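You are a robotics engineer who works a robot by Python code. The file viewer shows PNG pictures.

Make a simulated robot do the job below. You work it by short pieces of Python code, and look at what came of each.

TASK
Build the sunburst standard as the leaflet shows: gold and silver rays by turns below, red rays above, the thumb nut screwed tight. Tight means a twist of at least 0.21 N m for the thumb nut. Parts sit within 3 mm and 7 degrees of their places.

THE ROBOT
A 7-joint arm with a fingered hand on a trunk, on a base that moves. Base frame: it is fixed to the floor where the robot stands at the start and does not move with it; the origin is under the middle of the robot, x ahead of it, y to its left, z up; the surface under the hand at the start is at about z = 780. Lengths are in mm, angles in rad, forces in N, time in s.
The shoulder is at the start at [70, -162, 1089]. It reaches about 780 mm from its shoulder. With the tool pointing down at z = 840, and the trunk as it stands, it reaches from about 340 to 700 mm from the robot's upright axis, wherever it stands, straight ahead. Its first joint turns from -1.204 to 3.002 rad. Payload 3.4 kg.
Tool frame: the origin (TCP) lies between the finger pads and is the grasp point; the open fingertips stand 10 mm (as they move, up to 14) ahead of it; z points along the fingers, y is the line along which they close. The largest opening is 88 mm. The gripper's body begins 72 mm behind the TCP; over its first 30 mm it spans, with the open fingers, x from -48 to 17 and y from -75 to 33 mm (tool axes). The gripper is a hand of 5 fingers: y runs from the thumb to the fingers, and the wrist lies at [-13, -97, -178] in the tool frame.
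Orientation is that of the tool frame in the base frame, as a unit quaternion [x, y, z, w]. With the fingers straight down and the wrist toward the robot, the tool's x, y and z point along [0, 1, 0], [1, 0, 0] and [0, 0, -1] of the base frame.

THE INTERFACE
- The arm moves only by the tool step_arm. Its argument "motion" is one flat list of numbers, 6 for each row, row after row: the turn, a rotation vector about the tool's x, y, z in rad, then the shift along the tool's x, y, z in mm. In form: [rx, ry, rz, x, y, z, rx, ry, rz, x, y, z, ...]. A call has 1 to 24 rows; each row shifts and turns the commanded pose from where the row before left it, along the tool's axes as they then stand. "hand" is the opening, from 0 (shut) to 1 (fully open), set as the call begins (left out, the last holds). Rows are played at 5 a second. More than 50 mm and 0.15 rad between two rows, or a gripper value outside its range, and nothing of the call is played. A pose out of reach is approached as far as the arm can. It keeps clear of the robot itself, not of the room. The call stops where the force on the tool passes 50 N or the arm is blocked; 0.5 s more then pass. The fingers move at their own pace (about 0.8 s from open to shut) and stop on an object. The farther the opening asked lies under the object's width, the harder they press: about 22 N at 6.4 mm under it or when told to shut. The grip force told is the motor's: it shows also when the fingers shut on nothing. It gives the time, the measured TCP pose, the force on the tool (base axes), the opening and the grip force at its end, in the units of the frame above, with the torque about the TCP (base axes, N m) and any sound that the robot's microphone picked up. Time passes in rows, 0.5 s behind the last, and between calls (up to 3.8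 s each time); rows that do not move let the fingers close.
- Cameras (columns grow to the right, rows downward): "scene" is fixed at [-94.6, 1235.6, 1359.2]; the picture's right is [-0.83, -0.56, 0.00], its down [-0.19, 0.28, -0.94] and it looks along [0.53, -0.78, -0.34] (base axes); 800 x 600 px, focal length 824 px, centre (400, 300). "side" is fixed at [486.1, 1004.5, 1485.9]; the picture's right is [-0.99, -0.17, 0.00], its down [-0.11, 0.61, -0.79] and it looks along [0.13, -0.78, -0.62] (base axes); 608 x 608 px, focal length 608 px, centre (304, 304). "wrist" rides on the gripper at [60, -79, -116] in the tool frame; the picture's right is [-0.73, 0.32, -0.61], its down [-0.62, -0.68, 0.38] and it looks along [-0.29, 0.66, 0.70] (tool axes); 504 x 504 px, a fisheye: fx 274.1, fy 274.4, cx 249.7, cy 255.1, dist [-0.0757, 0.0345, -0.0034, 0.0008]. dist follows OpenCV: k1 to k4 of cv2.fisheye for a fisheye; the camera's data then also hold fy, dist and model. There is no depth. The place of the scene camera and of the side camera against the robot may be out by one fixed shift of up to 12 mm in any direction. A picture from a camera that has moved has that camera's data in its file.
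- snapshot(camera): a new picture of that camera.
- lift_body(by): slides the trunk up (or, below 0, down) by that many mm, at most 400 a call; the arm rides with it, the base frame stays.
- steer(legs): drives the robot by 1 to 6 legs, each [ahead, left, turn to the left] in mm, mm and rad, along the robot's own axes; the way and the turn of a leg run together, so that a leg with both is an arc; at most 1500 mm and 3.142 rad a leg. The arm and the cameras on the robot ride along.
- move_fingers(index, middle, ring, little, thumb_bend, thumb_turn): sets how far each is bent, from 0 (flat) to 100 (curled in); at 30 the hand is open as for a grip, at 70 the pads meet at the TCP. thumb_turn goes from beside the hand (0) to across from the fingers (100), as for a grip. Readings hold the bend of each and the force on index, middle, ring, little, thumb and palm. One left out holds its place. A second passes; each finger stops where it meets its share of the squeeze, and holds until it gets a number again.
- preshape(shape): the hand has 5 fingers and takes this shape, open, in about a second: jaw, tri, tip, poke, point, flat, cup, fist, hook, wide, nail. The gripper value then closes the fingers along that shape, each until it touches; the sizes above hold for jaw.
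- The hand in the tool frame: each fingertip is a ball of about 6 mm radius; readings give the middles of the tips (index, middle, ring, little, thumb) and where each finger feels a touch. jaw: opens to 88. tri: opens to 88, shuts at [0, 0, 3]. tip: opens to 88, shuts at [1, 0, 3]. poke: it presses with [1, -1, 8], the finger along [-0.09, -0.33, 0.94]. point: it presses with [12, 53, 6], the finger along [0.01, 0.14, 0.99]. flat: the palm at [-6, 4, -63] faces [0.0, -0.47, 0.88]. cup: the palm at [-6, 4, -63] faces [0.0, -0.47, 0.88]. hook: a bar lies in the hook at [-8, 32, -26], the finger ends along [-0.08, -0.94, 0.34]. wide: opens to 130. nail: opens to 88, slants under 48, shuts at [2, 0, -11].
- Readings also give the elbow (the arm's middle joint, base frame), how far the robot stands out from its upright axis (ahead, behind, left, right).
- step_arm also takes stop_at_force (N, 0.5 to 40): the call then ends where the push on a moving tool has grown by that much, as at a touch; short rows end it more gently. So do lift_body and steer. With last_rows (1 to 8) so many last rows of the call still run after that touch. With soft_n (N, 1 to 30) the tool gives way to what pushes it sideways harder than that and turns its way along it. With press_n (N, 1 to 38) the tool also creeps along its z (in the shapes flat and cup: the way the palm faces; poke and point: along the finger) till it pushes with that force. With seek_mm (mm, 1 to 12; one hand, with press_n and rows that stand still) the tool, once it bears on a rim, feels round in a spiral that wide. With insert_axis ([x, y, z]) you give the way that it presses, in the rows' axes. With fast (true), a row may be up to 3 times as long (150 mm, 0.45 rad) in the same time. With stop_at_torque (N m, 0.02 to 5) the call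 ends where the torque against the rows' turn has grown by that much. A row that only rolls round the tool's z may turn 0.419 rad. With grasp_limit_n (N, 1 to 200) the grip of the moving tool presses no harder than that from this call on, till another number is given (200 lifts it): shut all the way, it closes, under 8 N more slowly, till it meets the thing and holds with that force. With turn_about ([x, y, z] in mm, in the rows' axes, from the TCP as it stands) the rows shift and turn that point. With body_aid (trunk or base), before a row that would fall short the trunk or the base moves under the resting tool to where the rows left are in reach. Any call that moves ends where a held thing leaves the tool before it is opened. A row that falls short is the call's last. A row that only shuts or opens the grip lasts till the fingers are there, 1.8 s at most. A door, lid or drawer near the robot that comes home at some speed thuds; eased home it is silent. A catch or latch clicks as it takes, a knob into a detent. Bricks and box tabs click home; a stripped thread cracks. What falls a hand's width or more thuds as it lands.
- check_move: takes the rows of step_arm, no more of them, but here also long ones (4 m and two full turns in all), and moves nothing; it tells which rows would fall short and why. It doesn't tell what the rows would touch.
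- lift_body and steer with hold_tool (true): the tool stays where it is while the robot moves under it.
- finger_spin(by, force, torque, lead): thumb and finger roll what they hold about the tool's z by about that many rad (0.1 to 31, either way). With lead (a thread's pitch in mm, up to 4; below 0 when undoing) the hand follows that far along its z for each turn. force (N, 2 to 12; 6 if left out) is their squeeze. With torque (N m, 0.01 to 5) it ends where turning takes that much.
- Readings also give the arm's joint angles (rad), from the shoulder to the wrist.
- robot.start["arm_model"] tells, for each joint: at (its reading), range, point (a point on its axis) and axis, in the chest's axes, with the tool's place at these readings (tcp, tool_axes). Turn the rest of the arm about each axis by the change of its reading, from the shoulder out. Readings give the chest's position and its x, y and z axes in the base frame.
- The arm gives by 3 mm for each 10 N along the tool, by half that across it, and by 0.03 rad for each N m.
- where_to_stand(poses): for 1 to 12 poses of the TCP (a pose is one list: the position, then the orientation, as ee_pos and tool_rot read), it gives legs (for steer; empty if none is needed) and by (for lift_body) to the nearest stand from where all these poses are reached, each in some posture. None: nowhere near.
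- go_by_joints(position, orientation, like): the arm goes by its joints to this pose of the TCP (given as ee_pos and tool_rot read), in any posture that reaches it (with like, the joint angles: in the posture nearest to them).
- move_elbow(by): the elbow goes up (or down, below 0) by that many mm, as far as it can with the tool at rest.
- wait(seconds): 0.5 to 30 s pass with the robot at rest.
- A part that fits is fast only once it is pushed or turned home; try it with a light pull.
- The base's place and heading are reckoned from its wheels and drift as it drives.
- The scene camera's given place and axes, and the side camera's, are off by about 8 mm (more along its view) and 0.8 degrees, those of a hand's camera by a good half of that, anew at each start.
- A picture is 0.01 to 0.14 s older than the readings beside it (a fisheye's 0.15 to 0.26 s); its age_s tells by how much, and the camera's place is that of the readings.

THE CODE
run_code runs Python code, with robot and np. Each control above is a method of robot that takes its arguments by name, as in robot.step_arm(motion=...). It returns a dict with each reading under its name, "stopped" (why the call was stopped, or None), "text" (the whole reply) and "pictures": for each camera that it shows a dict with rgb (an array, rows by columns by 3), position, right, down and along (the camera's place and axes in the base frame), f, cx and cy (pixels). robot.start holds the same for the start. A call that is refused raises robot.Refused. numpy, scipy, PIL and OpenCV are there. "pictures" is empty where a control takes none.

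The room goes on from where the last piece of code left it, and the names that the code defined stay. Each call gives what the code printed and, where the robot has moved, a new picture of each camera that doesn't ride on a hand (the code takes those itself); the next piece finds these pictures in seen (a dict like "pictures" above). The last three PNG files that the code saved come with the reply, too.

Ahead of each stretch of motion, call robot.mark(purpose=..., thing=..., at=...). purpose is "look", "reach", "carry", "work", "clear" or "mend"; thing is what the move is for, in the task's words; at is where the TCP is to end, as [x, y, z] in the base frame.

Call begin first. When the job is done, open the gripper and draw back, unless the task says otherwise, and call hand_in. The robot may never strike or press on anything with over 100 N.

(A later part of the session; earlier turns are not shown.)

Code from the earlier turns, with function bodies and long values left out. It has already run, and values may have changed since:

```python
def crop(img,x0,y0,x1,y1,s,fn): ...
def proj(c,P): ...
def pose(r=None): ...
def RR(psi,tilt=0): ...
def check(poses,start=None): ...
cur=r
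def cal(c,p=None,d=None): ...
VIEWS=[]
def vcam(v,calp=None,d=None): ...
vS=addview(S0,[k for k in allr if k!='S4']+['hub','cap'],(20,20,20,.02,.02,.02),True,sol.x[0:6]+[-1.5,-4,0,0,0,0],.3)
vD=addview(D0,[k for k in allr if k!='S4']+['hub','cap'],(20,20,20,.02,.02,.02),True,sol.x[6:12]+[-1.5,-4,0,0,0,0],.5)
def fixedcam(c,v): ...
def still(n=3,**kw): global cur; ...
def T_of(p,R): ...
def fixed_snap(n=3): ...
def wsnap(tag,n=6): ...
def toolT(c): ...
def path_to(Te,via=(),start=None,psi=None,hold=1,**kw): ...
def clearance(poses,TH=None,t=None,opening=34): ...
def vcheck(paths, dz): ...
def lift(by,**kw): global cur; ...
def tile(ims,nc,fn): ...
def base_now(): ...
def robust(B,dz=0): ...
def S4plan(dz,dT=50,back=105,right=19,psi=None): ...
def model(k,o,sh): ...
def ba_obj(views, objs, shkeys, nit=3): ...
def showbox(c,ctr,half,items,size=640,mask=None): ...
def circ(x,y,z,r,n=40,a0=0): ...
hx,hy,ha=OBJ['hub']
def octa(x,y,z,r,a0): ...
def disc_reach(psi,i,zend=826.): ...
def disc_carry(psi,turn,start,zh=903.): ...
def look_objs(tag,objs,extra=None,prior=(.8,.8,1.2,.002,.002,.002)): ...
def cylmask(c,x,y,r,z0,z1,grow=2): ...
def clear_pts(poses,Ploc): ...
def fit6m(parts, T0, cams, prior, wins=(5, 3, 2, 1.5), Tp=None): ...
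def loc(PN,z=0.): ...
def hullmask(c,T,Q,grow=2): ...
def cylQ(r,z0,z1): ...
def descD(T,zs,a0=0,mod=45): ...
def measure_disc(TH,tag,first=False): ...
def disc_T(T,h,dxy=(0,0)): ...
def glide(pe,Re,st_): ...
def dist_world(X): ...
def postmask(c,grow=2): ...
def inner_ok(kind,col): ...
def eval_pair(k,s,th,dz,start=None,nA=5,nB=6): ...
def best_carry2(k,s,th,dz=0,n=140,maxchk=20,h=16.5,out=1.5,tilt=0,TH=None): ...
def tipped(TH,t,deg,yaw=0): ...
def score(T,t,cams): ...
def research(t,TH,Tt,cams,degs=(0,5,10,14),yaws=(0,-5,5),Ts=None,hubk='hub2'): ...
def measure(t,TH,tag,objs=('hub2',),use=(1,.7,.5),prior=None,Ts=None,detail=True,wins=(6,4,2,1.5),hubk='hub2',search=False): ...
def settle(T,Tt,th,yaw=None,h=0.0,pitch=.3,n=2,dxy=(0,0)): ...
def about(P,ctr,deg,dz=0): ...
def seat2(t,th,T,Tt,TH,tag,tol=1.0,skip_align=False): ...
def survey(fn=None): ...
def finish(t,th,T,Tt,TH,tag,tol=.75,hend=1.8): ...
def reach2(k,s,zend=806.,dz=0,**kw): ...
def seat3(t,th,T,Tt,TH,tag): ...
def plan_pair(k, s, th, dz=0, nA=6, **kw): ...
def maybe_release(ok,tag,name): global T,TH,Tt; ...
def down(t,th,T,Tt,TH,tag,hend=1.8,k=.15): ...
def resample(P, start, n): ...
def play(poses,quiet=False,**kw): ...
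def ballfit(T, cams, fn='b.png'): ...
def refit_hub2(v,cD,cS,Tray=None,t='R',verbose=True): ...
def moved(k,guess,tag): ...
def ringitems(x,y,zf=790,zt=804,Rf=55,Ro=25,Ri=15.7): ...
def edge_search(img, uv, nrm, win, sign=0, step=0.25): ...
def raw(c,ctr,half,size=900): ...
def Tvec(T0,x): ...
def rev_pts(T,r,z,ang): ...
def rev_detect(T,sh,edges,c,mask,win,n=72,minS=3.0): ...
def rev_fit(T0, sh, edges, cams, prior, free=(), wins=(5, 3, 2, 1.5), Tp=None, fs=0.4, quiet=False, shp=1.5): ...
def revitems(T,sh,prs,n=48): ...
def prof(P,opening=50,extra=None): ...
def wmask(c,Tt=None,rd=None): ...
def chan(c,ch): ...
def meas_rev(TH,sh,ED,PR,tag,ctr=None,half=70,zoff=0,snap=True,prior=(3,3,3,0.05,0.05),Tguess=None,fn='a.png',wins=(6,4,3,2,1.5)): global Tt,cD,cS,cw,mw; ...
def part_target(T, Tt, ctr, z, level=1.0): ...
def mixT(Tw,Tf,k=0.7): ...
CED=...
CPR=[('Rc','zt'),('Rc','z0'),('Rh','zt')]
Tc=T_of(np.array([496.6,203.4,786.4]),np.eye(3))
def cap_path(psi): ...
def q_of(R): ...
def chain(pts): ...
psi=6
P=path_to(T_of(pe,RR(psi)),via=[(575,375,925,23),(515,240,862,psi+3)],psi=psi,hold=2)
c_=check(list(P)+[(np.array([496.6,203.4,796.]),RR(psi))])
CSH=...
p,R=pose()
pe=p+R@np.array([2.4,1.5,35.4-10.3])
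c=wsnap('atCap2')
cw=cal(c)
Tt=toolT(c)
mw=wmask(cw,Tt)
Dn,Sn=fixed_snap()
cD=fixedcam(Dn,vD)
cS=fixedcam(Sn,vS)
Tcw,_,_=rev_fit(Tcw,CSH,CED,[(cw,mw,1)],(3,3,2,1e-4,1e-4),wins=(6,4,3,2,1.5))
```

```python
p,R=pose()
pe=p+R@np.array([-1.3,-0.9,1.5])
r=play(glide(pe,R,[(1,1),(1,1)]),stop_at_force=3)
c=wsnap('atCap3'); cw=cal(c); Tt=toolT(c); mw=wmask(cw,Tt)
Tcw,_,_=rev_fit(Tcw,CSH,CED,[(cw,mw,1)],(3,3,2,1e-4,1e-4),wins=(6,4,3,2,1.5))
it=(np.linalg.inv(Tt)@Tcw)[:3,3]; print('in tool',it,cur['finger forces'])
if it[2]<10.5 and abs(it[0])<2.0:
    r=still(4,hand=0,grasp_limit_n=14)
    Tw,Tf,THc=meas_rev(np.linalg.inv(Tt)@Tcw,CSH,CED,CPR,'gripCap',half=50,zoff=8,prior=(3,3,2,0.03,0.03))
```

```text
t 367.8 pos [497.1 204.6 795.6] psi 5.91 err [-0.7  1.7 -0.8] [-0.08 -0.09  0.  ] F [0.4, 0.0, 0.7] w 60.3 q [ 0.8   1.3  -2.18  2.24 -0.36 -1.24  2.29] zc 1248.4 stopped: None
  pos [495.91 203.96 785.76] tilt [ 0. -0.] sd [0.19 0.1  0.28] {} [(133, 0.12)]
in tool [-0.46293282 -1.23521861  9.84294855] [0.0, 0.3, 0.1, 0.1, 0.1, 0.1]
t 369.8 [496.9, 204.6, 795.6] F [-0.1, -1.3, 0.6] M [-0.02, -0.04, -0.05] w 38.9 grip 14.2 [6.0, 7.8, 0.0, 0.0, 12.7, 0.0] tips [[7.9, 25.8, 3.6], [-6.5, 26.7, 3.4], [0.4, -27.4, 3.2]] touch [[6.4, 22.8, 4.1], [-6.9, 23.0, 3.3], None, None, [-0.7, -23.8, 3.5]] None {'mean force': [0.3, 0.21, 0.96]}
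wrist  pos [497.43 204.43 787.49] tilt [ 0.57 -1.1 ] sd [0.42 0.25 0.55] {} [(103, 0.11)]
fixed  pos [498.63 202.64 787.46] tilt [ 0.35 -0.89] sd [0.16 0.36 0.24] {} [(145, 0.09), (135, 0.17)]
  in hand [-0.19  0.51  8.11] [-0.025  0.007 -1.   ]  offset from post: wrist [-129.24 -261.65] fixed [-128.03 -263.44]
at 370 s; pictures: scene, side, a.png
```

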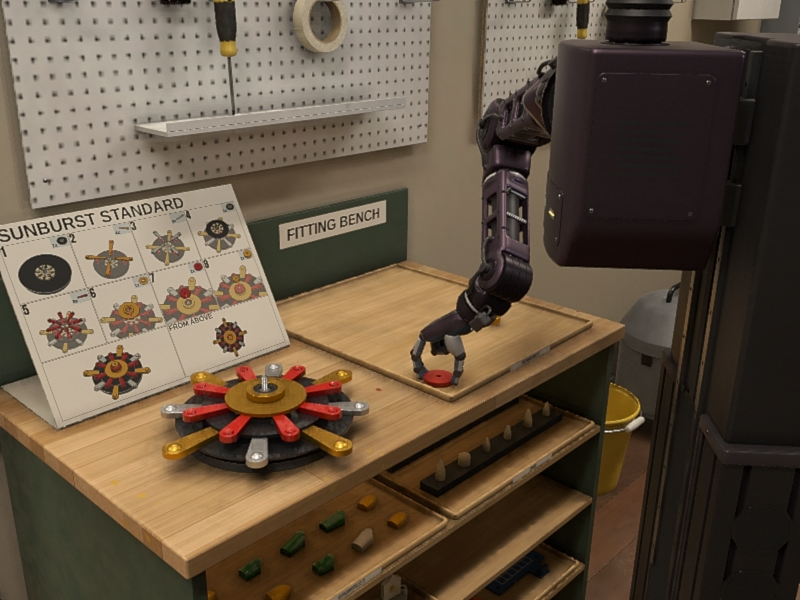

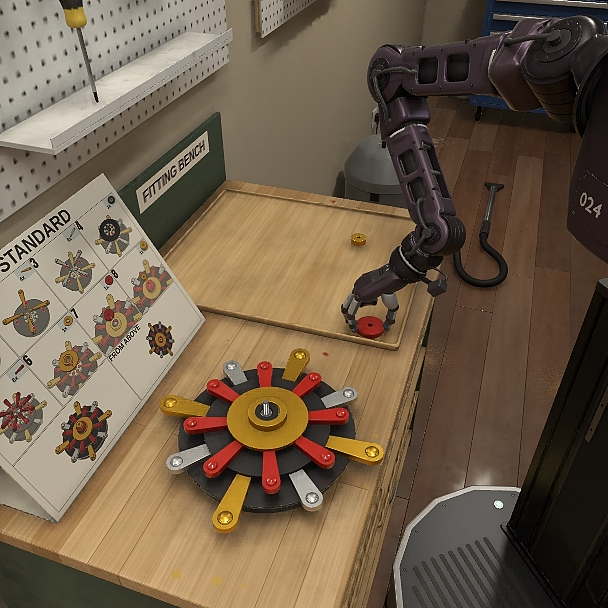

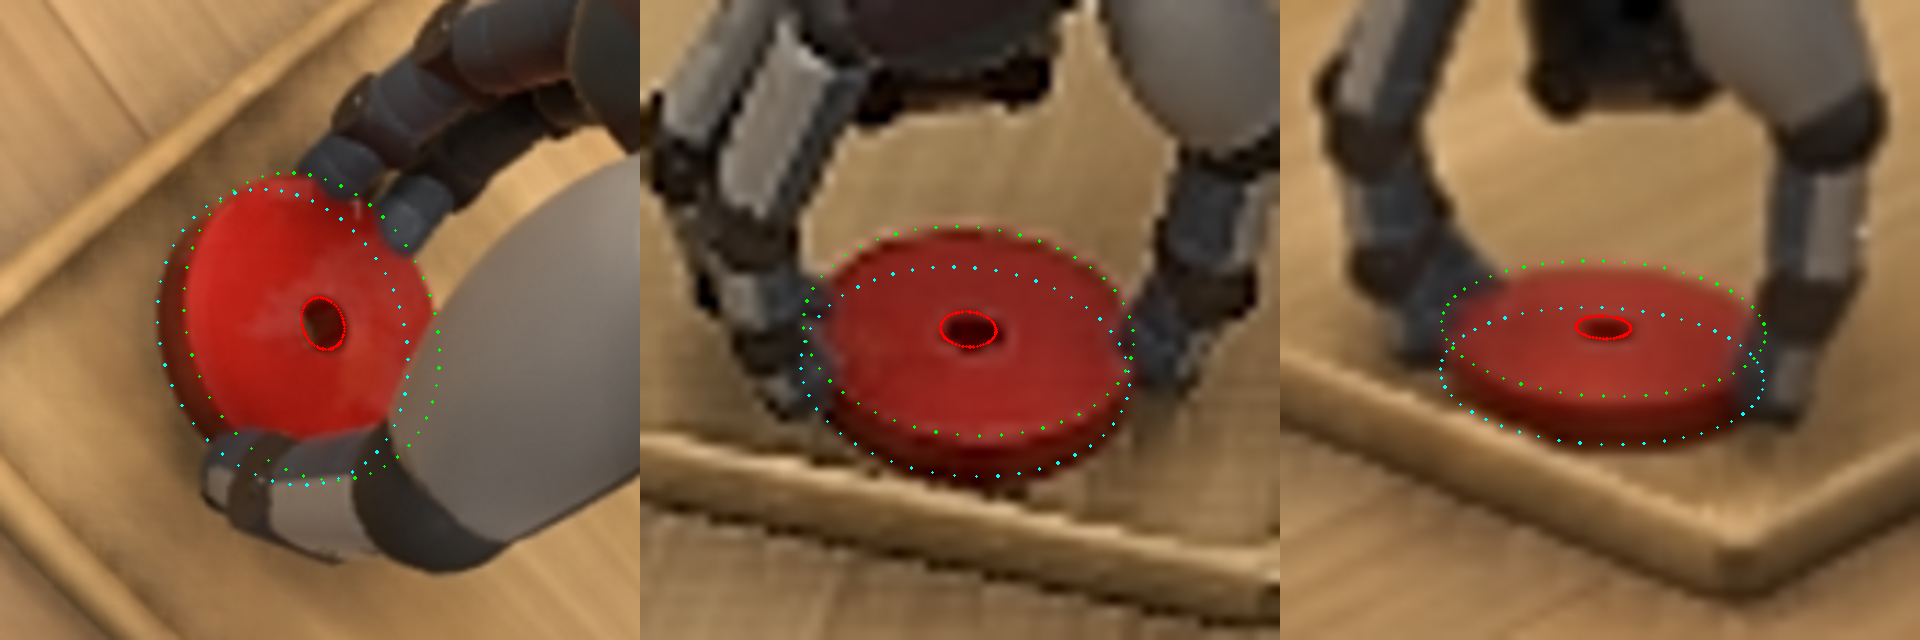

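```python
psi=30
p0,R0=pose()
pe=np.array([hx,hy,886.])
P=path_to(T_of(pe,RR(psi)),via=[(497,204.6,812,6),(505,222,850,8),(560,335,893,19),(612,437,894,28)],psi=psi,hold=2)
P=[(p0+[0,0,6],R0)]+list(P)
Pl=rev_pts(THc,25,0,np.arange(24)*np.pi/12); Pl=np.vstack([Pl,rev_pts(THc,10,0,np.arange(8)*np.pi/4)])
c_=check(P); print(len(P),c_,clearance(P,opening=50),clear_pts(P,Pl))
if not c_:
    robot.mark(purpose='carry',thing='red cap',at=[hx,hy,856.])
    r=play(P)
    print(cur['finger forces'],cur['fingertips'])
    Tw,Tf,THc2=meas_rev(THc,CSH,CED,CPR,'capHover',half=50,zoff=-3,prior=(3,3,2,0.03,0.03))
```

```text
13  {'post': 15, 'leaflet': 192, 'wall': 307} {'post': 12, 'leaflet': 201, 'wall': 342}
t 373.2 pos [626.8 465.  886.8] psi 29.84 err [ 0.1 -1.1  0.8] [ 0.27  0.24 -0.16] F [0.4, 0.4, -0.4] w 38.4 q [ 1.24  0.82 -1.84  1.99  0.44 -1.1   1.56] zc 1247.2 stopped: None
[6.1, 7.4, 0.0, 0.0, 13.3, 0.0] [[7.9, 25.8, 3.6], [-7.2, 25.8, 3.1], [-21.5, -4.0, -55.3], [-31.1, -5.1, -59.2], [-0.2, -26.8, 2.3]]
wrist  pos [627.84 464.42 877.81] tilt [ 0.42 -0.53] sd [0.49 0.18 0.58] {} [(89, 0.13)]
fixed  pos [628.83 464.14 877.46] tilt [ 0.86 -0.69] sd [0.16 0.23 0.18] {} [(134, 0.19), (139, 0.16)]
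  in hand [-1.08  0.61  8.98] [-0.005  0.002 -1.   ]  offset from post: wrist [ 1.18 -1.66] fixed [ 2.16 -1.94]
at 373 s; pictures: scene, side, a.png
```

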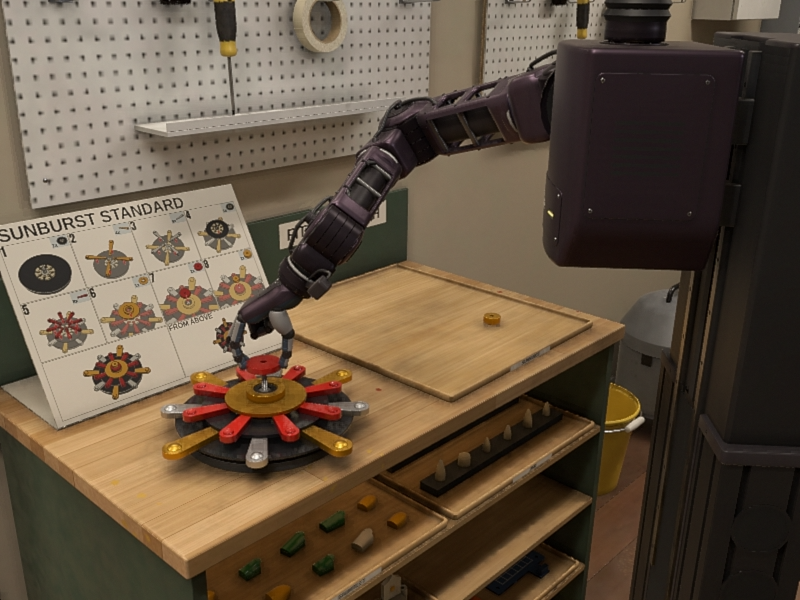

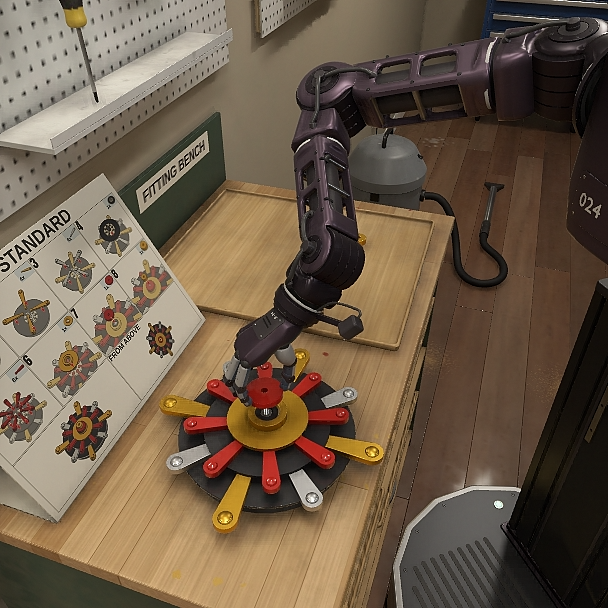

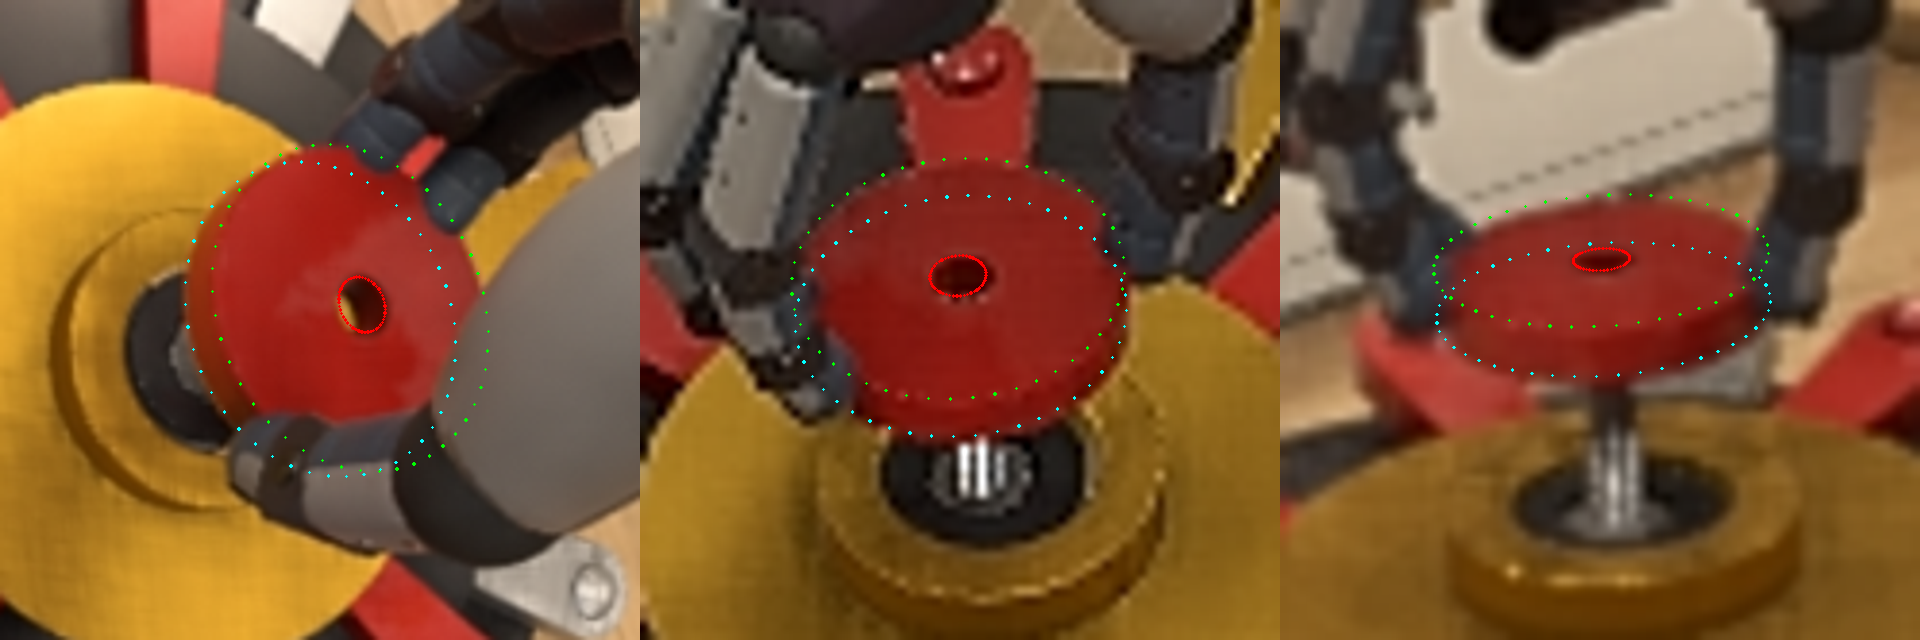

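```python
THc=THc2
T=mixT(Tw,Tf,0.8)
pe,Re=part_target(T,Tt,np.array([hx,hy]),867.6,level=0.8)
r=play(glide(pe,Re,[(.8,.4),(1,.85),(1,1),(1,1)]),stop_at_force=3)
Tw,Tf,THc2=meas_rev(THc,CSH,CED,CPR,'cap2',half=42,zoff=0,prior=(2,2,1.5,0.01,0.01))
```

```text
t 374.2 pos [625.7 465.5 876.8] psi 29.90 err [ 1.  -1.5 -0. ] [ 0.17 -0.33  0.02] F [0.4, -0.7, -0.5] w 38.4 q [ 1.24  0.8  -1.87  1.97  0.4  -1.1   1.6 ] zc 1247.1 stopped: None
wrist  pos [627.23 464.87 867.44] tilt [-0.24 -0.36] sd [0.41 0.11 0.5 ] {} [(97, 0.15)]
fixed  pos [627.68 464.6  867.24] tilt [-0.05 -0.75] sd [0.17 0.22 0.18] {} [(127, 0.16), (141, 0.22)]
  in hand [-1.26  0.93  9.37] [-0.009  0.002 -1.   ]  offset from post: wrist [ 0.57 -1.21] fixed [ 1.02 -1.48]
at 374 s; pictures: scene, side, a.png
```

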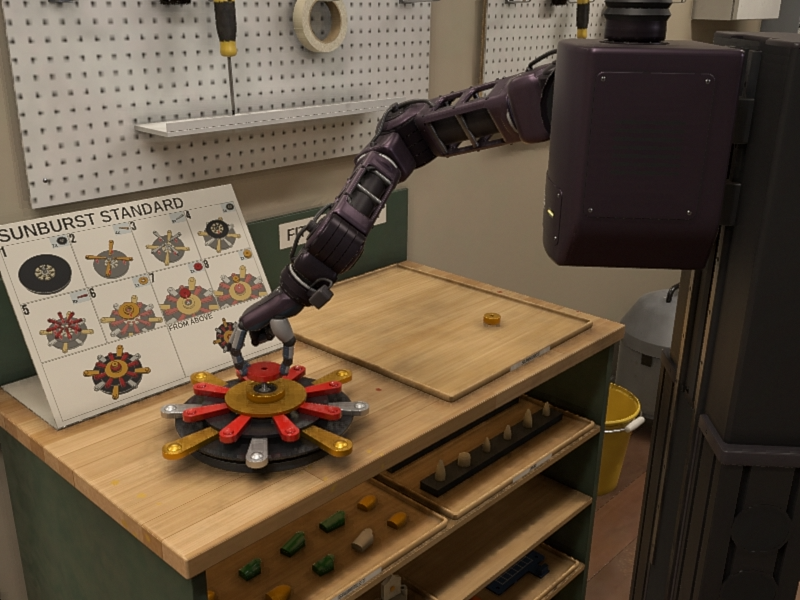

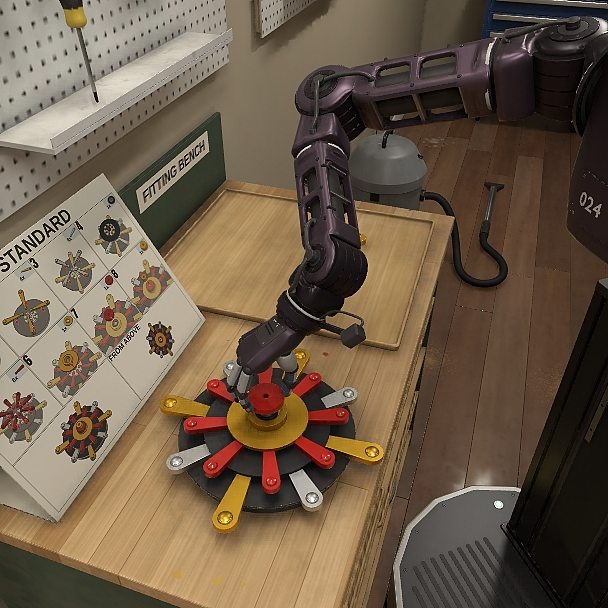

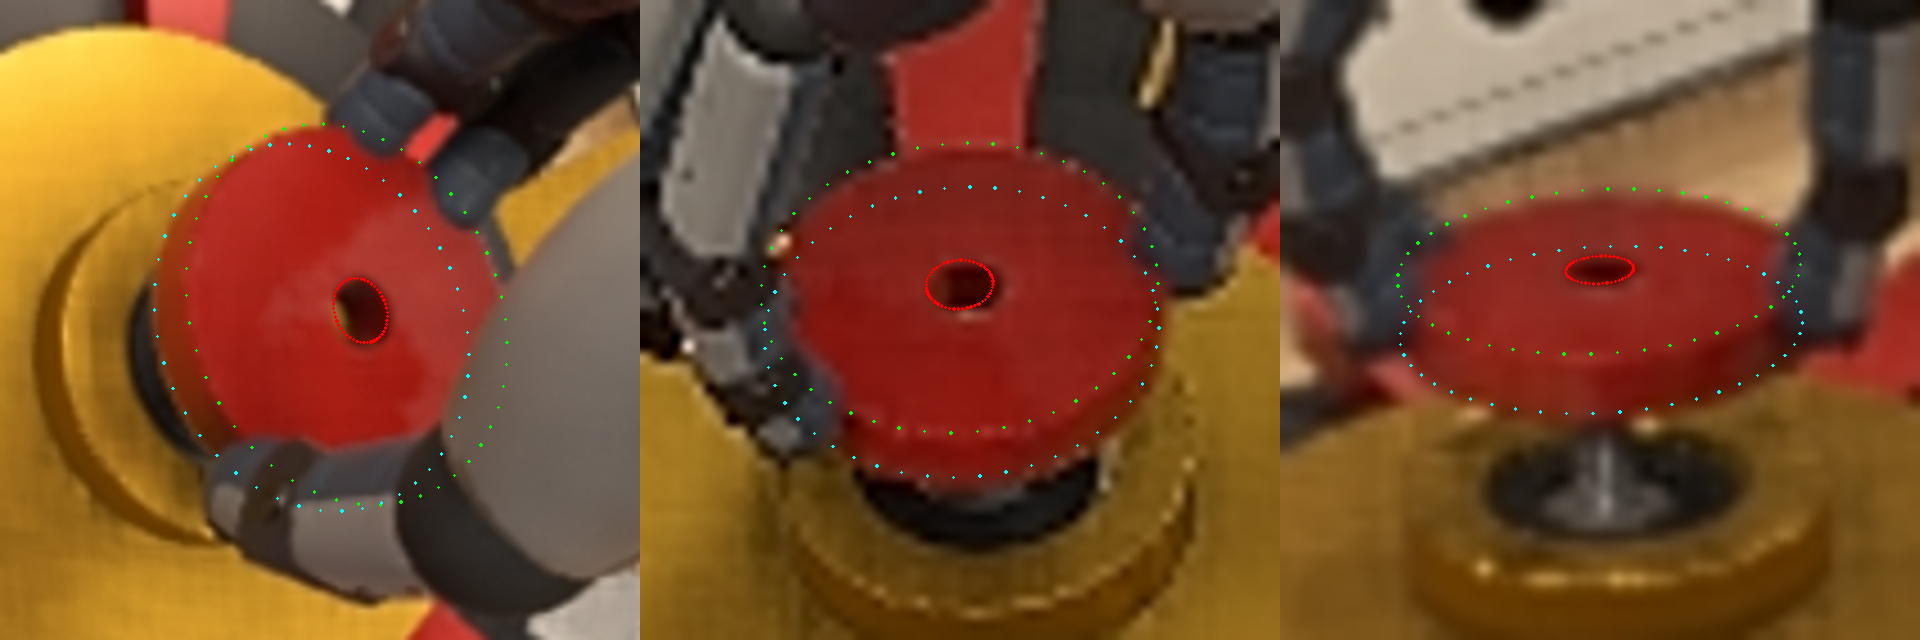

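```python
p,R=pose()
d=np.array([-0.9,1.4,0])
zs=[-0.3,-1.0,-2.5,-5,-10,-15,-19,-21.0,-21.0]
r=play([(p+d+[0,0,z],R) for z in zs],stop_at_force=3.5)
print(cur['finger forces'],cur['fingertips'])
Tw,Tf,THc2=meas_rev(THc,CSH,CED,CPR,'cap3',half=42,zoff=0,prior=(2,2,1.5,0.02,0.02))
```

```text
t 376.3 pos [623.7 467.4 856.2] psi 29.90 err [-1.1  0.5  0.4] [0. 0. 0.] F [0.7, 0.5, 1.1] w 38.3 q [ 1.19  0.78 -1.87  1.92  0.35 -1.08  1.61] zc 1247.1 stopped: None
[7.0, 8.9, 0.1, 0.0, 13.6, 0.1] [[7.9, 25.8, 3.6], [-6.6, 26.7, 3.2], [-21.5, -4.0, -55.3], [-31.1, -5.1, -59.2], [-0.2, -26.8, 2.3]]
wrist  pos [626.53 466.91 845.2 ] tilt [-0.61 -1.28] sd [0.53 0.17 0.64] {} [(67, 0.13)]
fixed  pos [627.19 466.24 847.64] tilt [-0.07 -0.38] sd [0.18 0.25 0.2 ] {} [(93, 0.21), (71, 0.13)]
  in hand [-1.78  2.09 11.03] [-0.019 -0.01  -1.   ]  offset from post: wrist [-0.13  0.83] fixed [0.53 0.16]
at 376 s; pictures: scene, side, a.png
```

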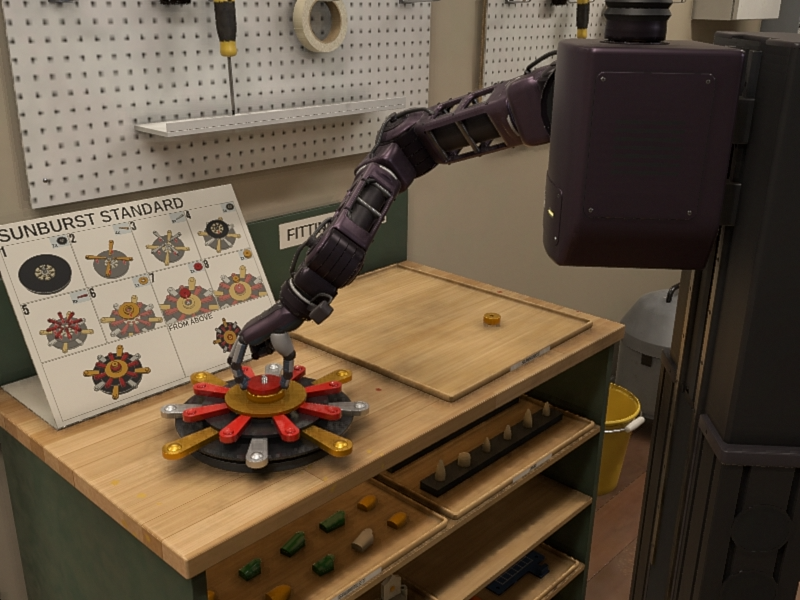

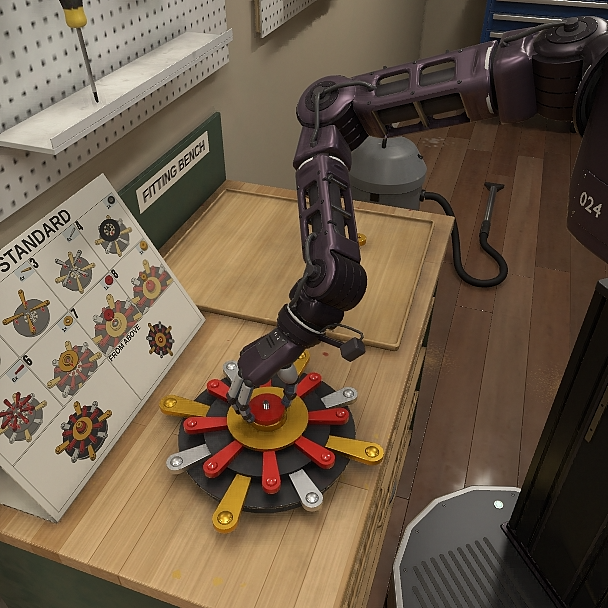

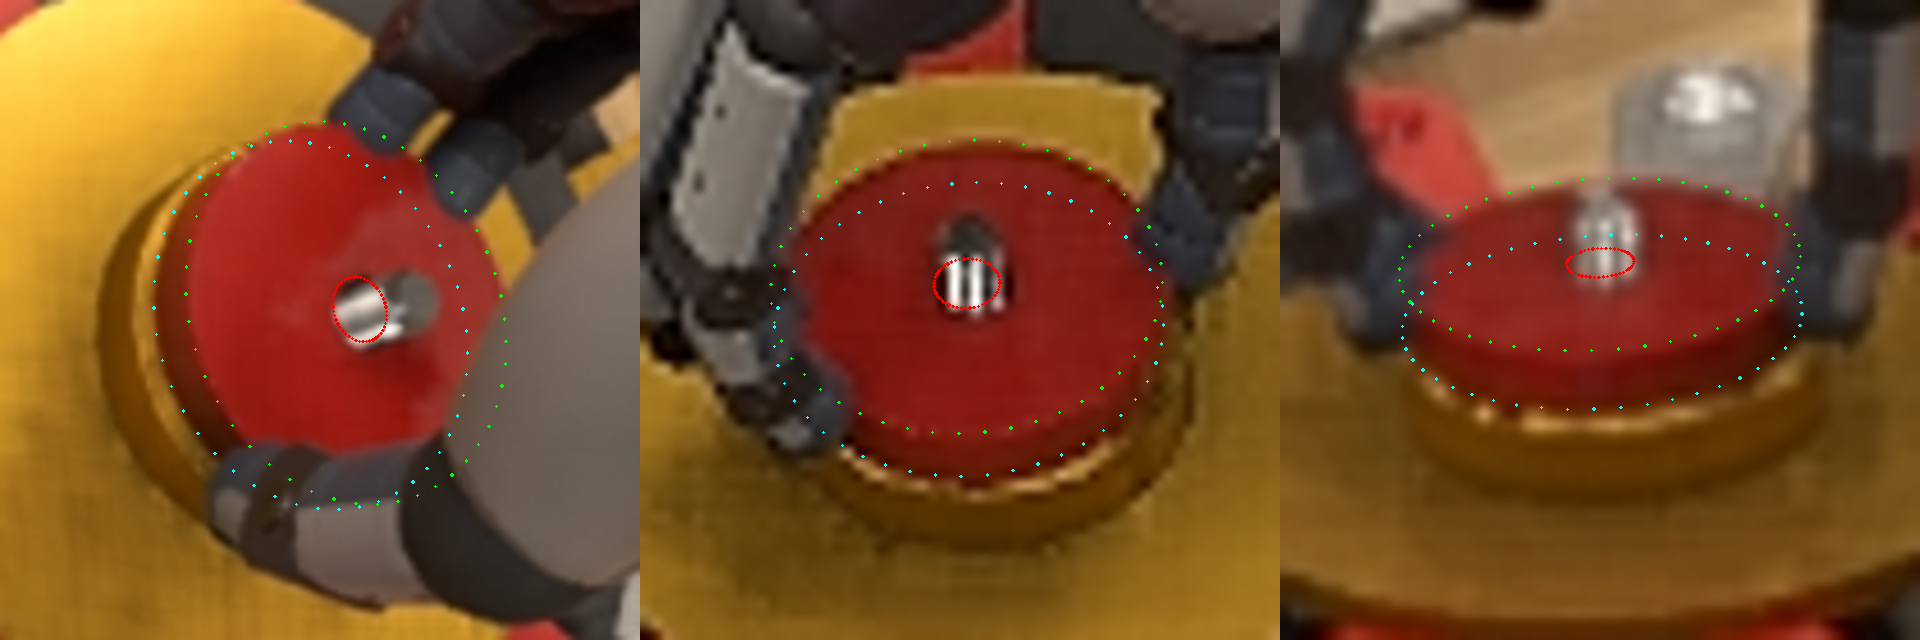

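```python
robot.mark(purpose='clear',thing='red cap',at=[623.7,467.4,895.])
r=still(2,hand=0.68)
Tw,Tf,_=meas_rev(THc,CSH,CED[:3],CPR,'cap4',half=42,zoff=0,prior=(2,2,1.5,0.005,0.005),Tguess=T_of(np.array([hx,hy,847.]),np.eye(3)))
nc=np.array([539.2,-67.3,796.])
L=[]
for i,v in enumerate(VIEWS):
    c=vcam(v)
    if 'dist' not in c: continue
    d=np.linalg.norm(c['position']-nc); uv=proj(c,nc[None])[0]
    if np.hypot(*(uv-252))<240: L.append((round(d),i,v['c'].get('tag'),uv.round(0)))
L=sorted(L,key=lambda x:x[0])[:8]; print(L)
tile([showbox(vcam(VIEWS[l[1]]),nc,28,[],size=480) for l in L[:6]]+[showbox(cD,nc,28,[],size=480),showbox(cS,nc,28,[],size=480)],4,'b.png')
```

```text
t 377.8 [623.7, 467.7, 855.7] F [0.3, -0.3, -0.3] M [0.01, 0.01, -0.01] w 59.8 grip 0.1 [0.0, 0.0, 0.0, 0.1, 0.0, 0.0] tips [[8.3, 35.9, 2.9], [-6.5, 35.7, 2.7], [-0.2, -37.0, 1.7]] touch None None {'mean force': [0.38, 0.15, 0.63]}
wrist  pos [625.74 466.23 846.46] tilt [ 0.03 -0.17] sd [0.35 0.1  0.44] {} [(57, 0.09)]
fixed  pos [626.71 465.63 847.73] tilt [0.11 0.03] sd [0.15 0.21 0.18] {} [(87, 0.11), (89, 0.16)]
  in hand [-2.25  0.94  9.26] [-0.007  0.009 -1.   ]  offset from post: wrist [-0.92  0.15] fixed [ 0.04 -0.45]
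[(133, 101, 'atR5', array([116., 325.])), (134, 13, 'atG3', array([161., 363.])), (141, 84, 'atR7', array([150., 467.])), (153, 96, 'atR4', array([161., 249.])), (163, 33, 'atS3', array([ 90., 372.])), (164, 109, 'atR8b', array([239., 486.])), (165, 108, 'dragR8', array([248., 449.])), (171, 107, 'atR8', array([230., 474.]))]
at 378 s; pictures: scene, side, a.png, b.png
```

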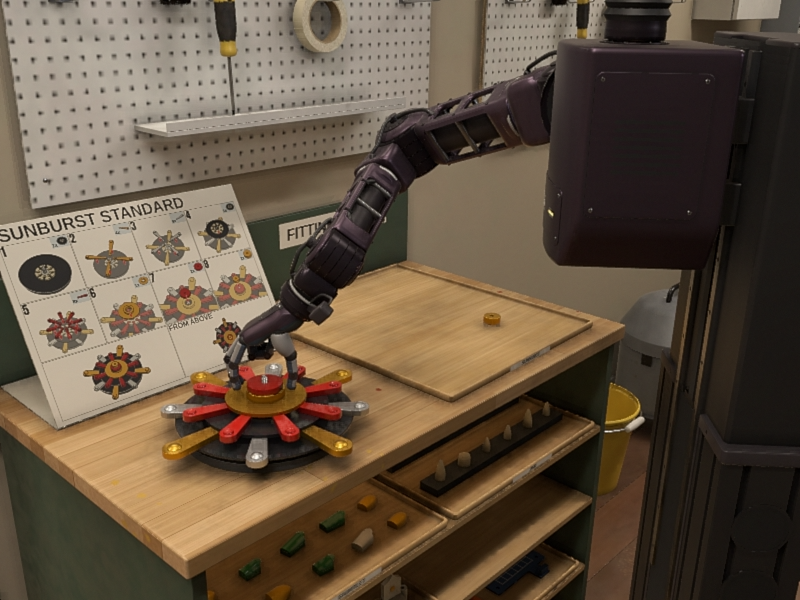

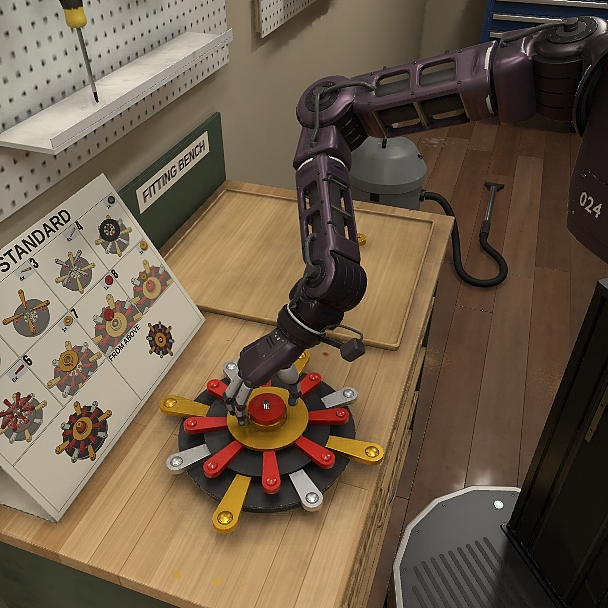

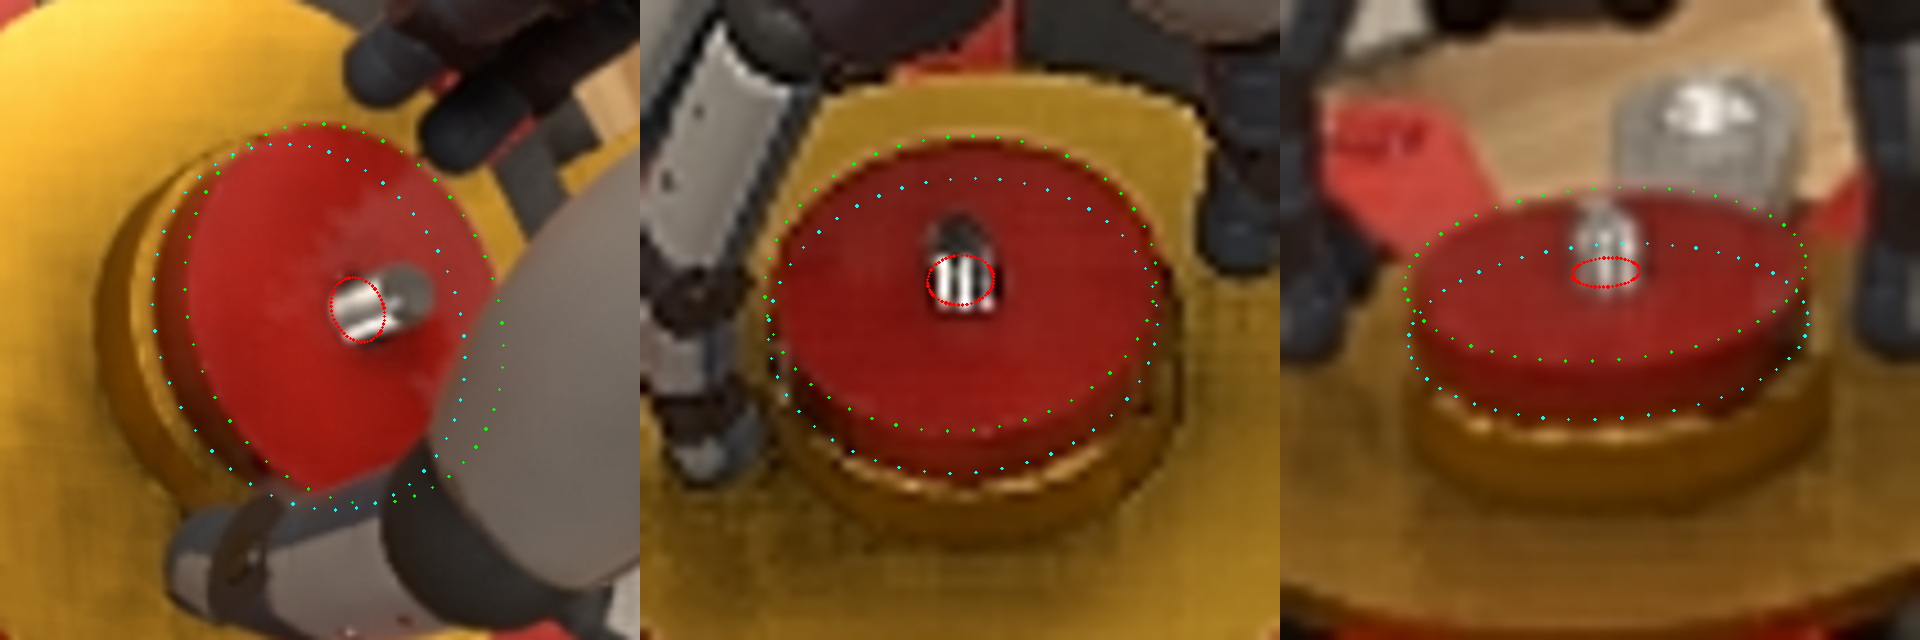

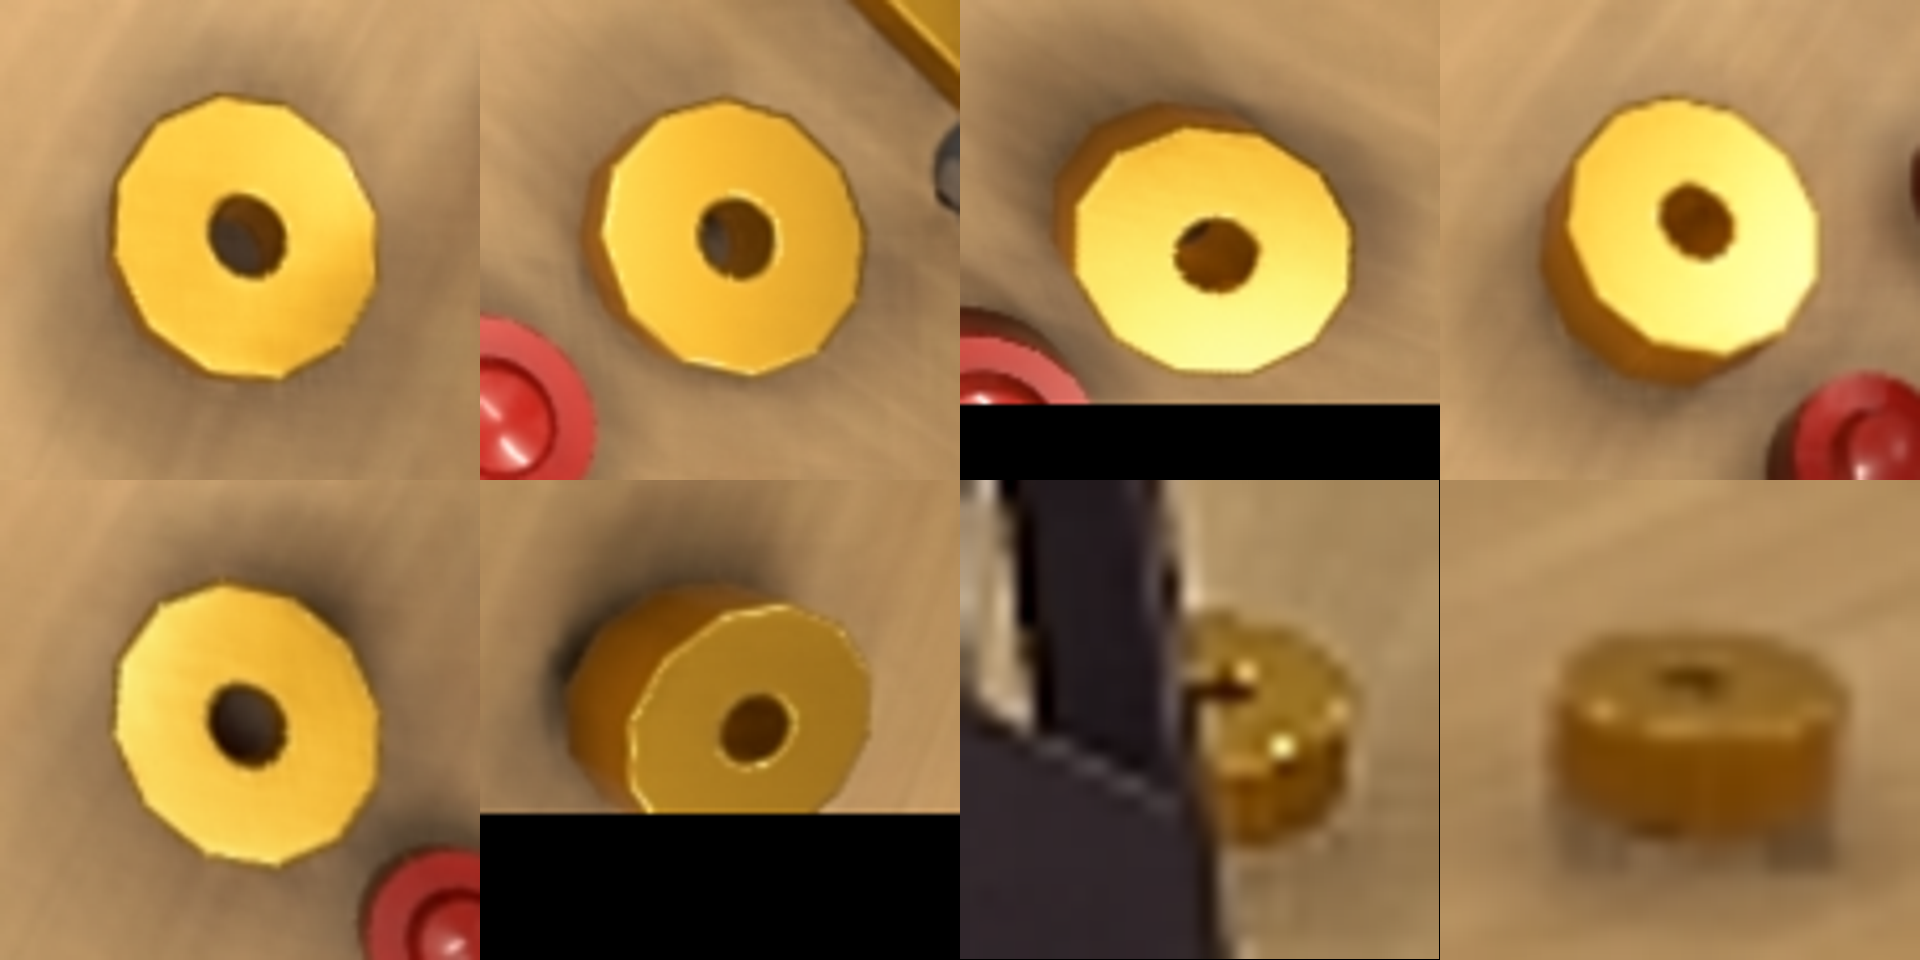

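```python
L=[]
for i,v in enumerate(VIEWS):
    c=vcam(v)
    if 'dist' not in c: continue
    dv=c['position']-nc; d=np.linalg.norm(dv); uv=proj(c,nc[None])[0]
    if np.hypot(*(uv-252))<245 and d<420 and (dv@c['along'])<0: L.append((round(np.degrees(np.arcsin(dv[2]/d))),round(d),i,v['c'].get('tag'),uv.round(0)))
L=sorted(L,key=lambda x:x[0]); print(L)
tile([showbox(vcam(VIEWS[l[2]]),nc,30,[],size=400) for l in L[:15]],5,'a.png')
# leaflet step 7,8
a=crop(Sn['rgb'],160,255,275,335,8,'b.png')
```

```text
[(28, 268, 27, 'atG2', array([339., 259.])), (41, 188, 22, 'atG4', array([300., 433.])), (49, 164, 109, 'atR8b', array([239., 486.])), (51, 165, 108, 'dragR8', array([248., 449.])), (53, 171, 107, 'atR8', array([230., 474.])), (58, 153, 96, 'atR4', array([161., 249.])), (64, 417, 2, 'start', array([135., 268.])), (65, 141, 84, 'atR7', array([150., 467.])), (71, 134, 13, 'atG3', array([161., 363.])), (76, 133, 101, 'atR5', array([116., 325.])), (86, 163, 33, 'atS3', array([ 90., 372.]))]
at 378 s; pictures: a.png, b.png
```

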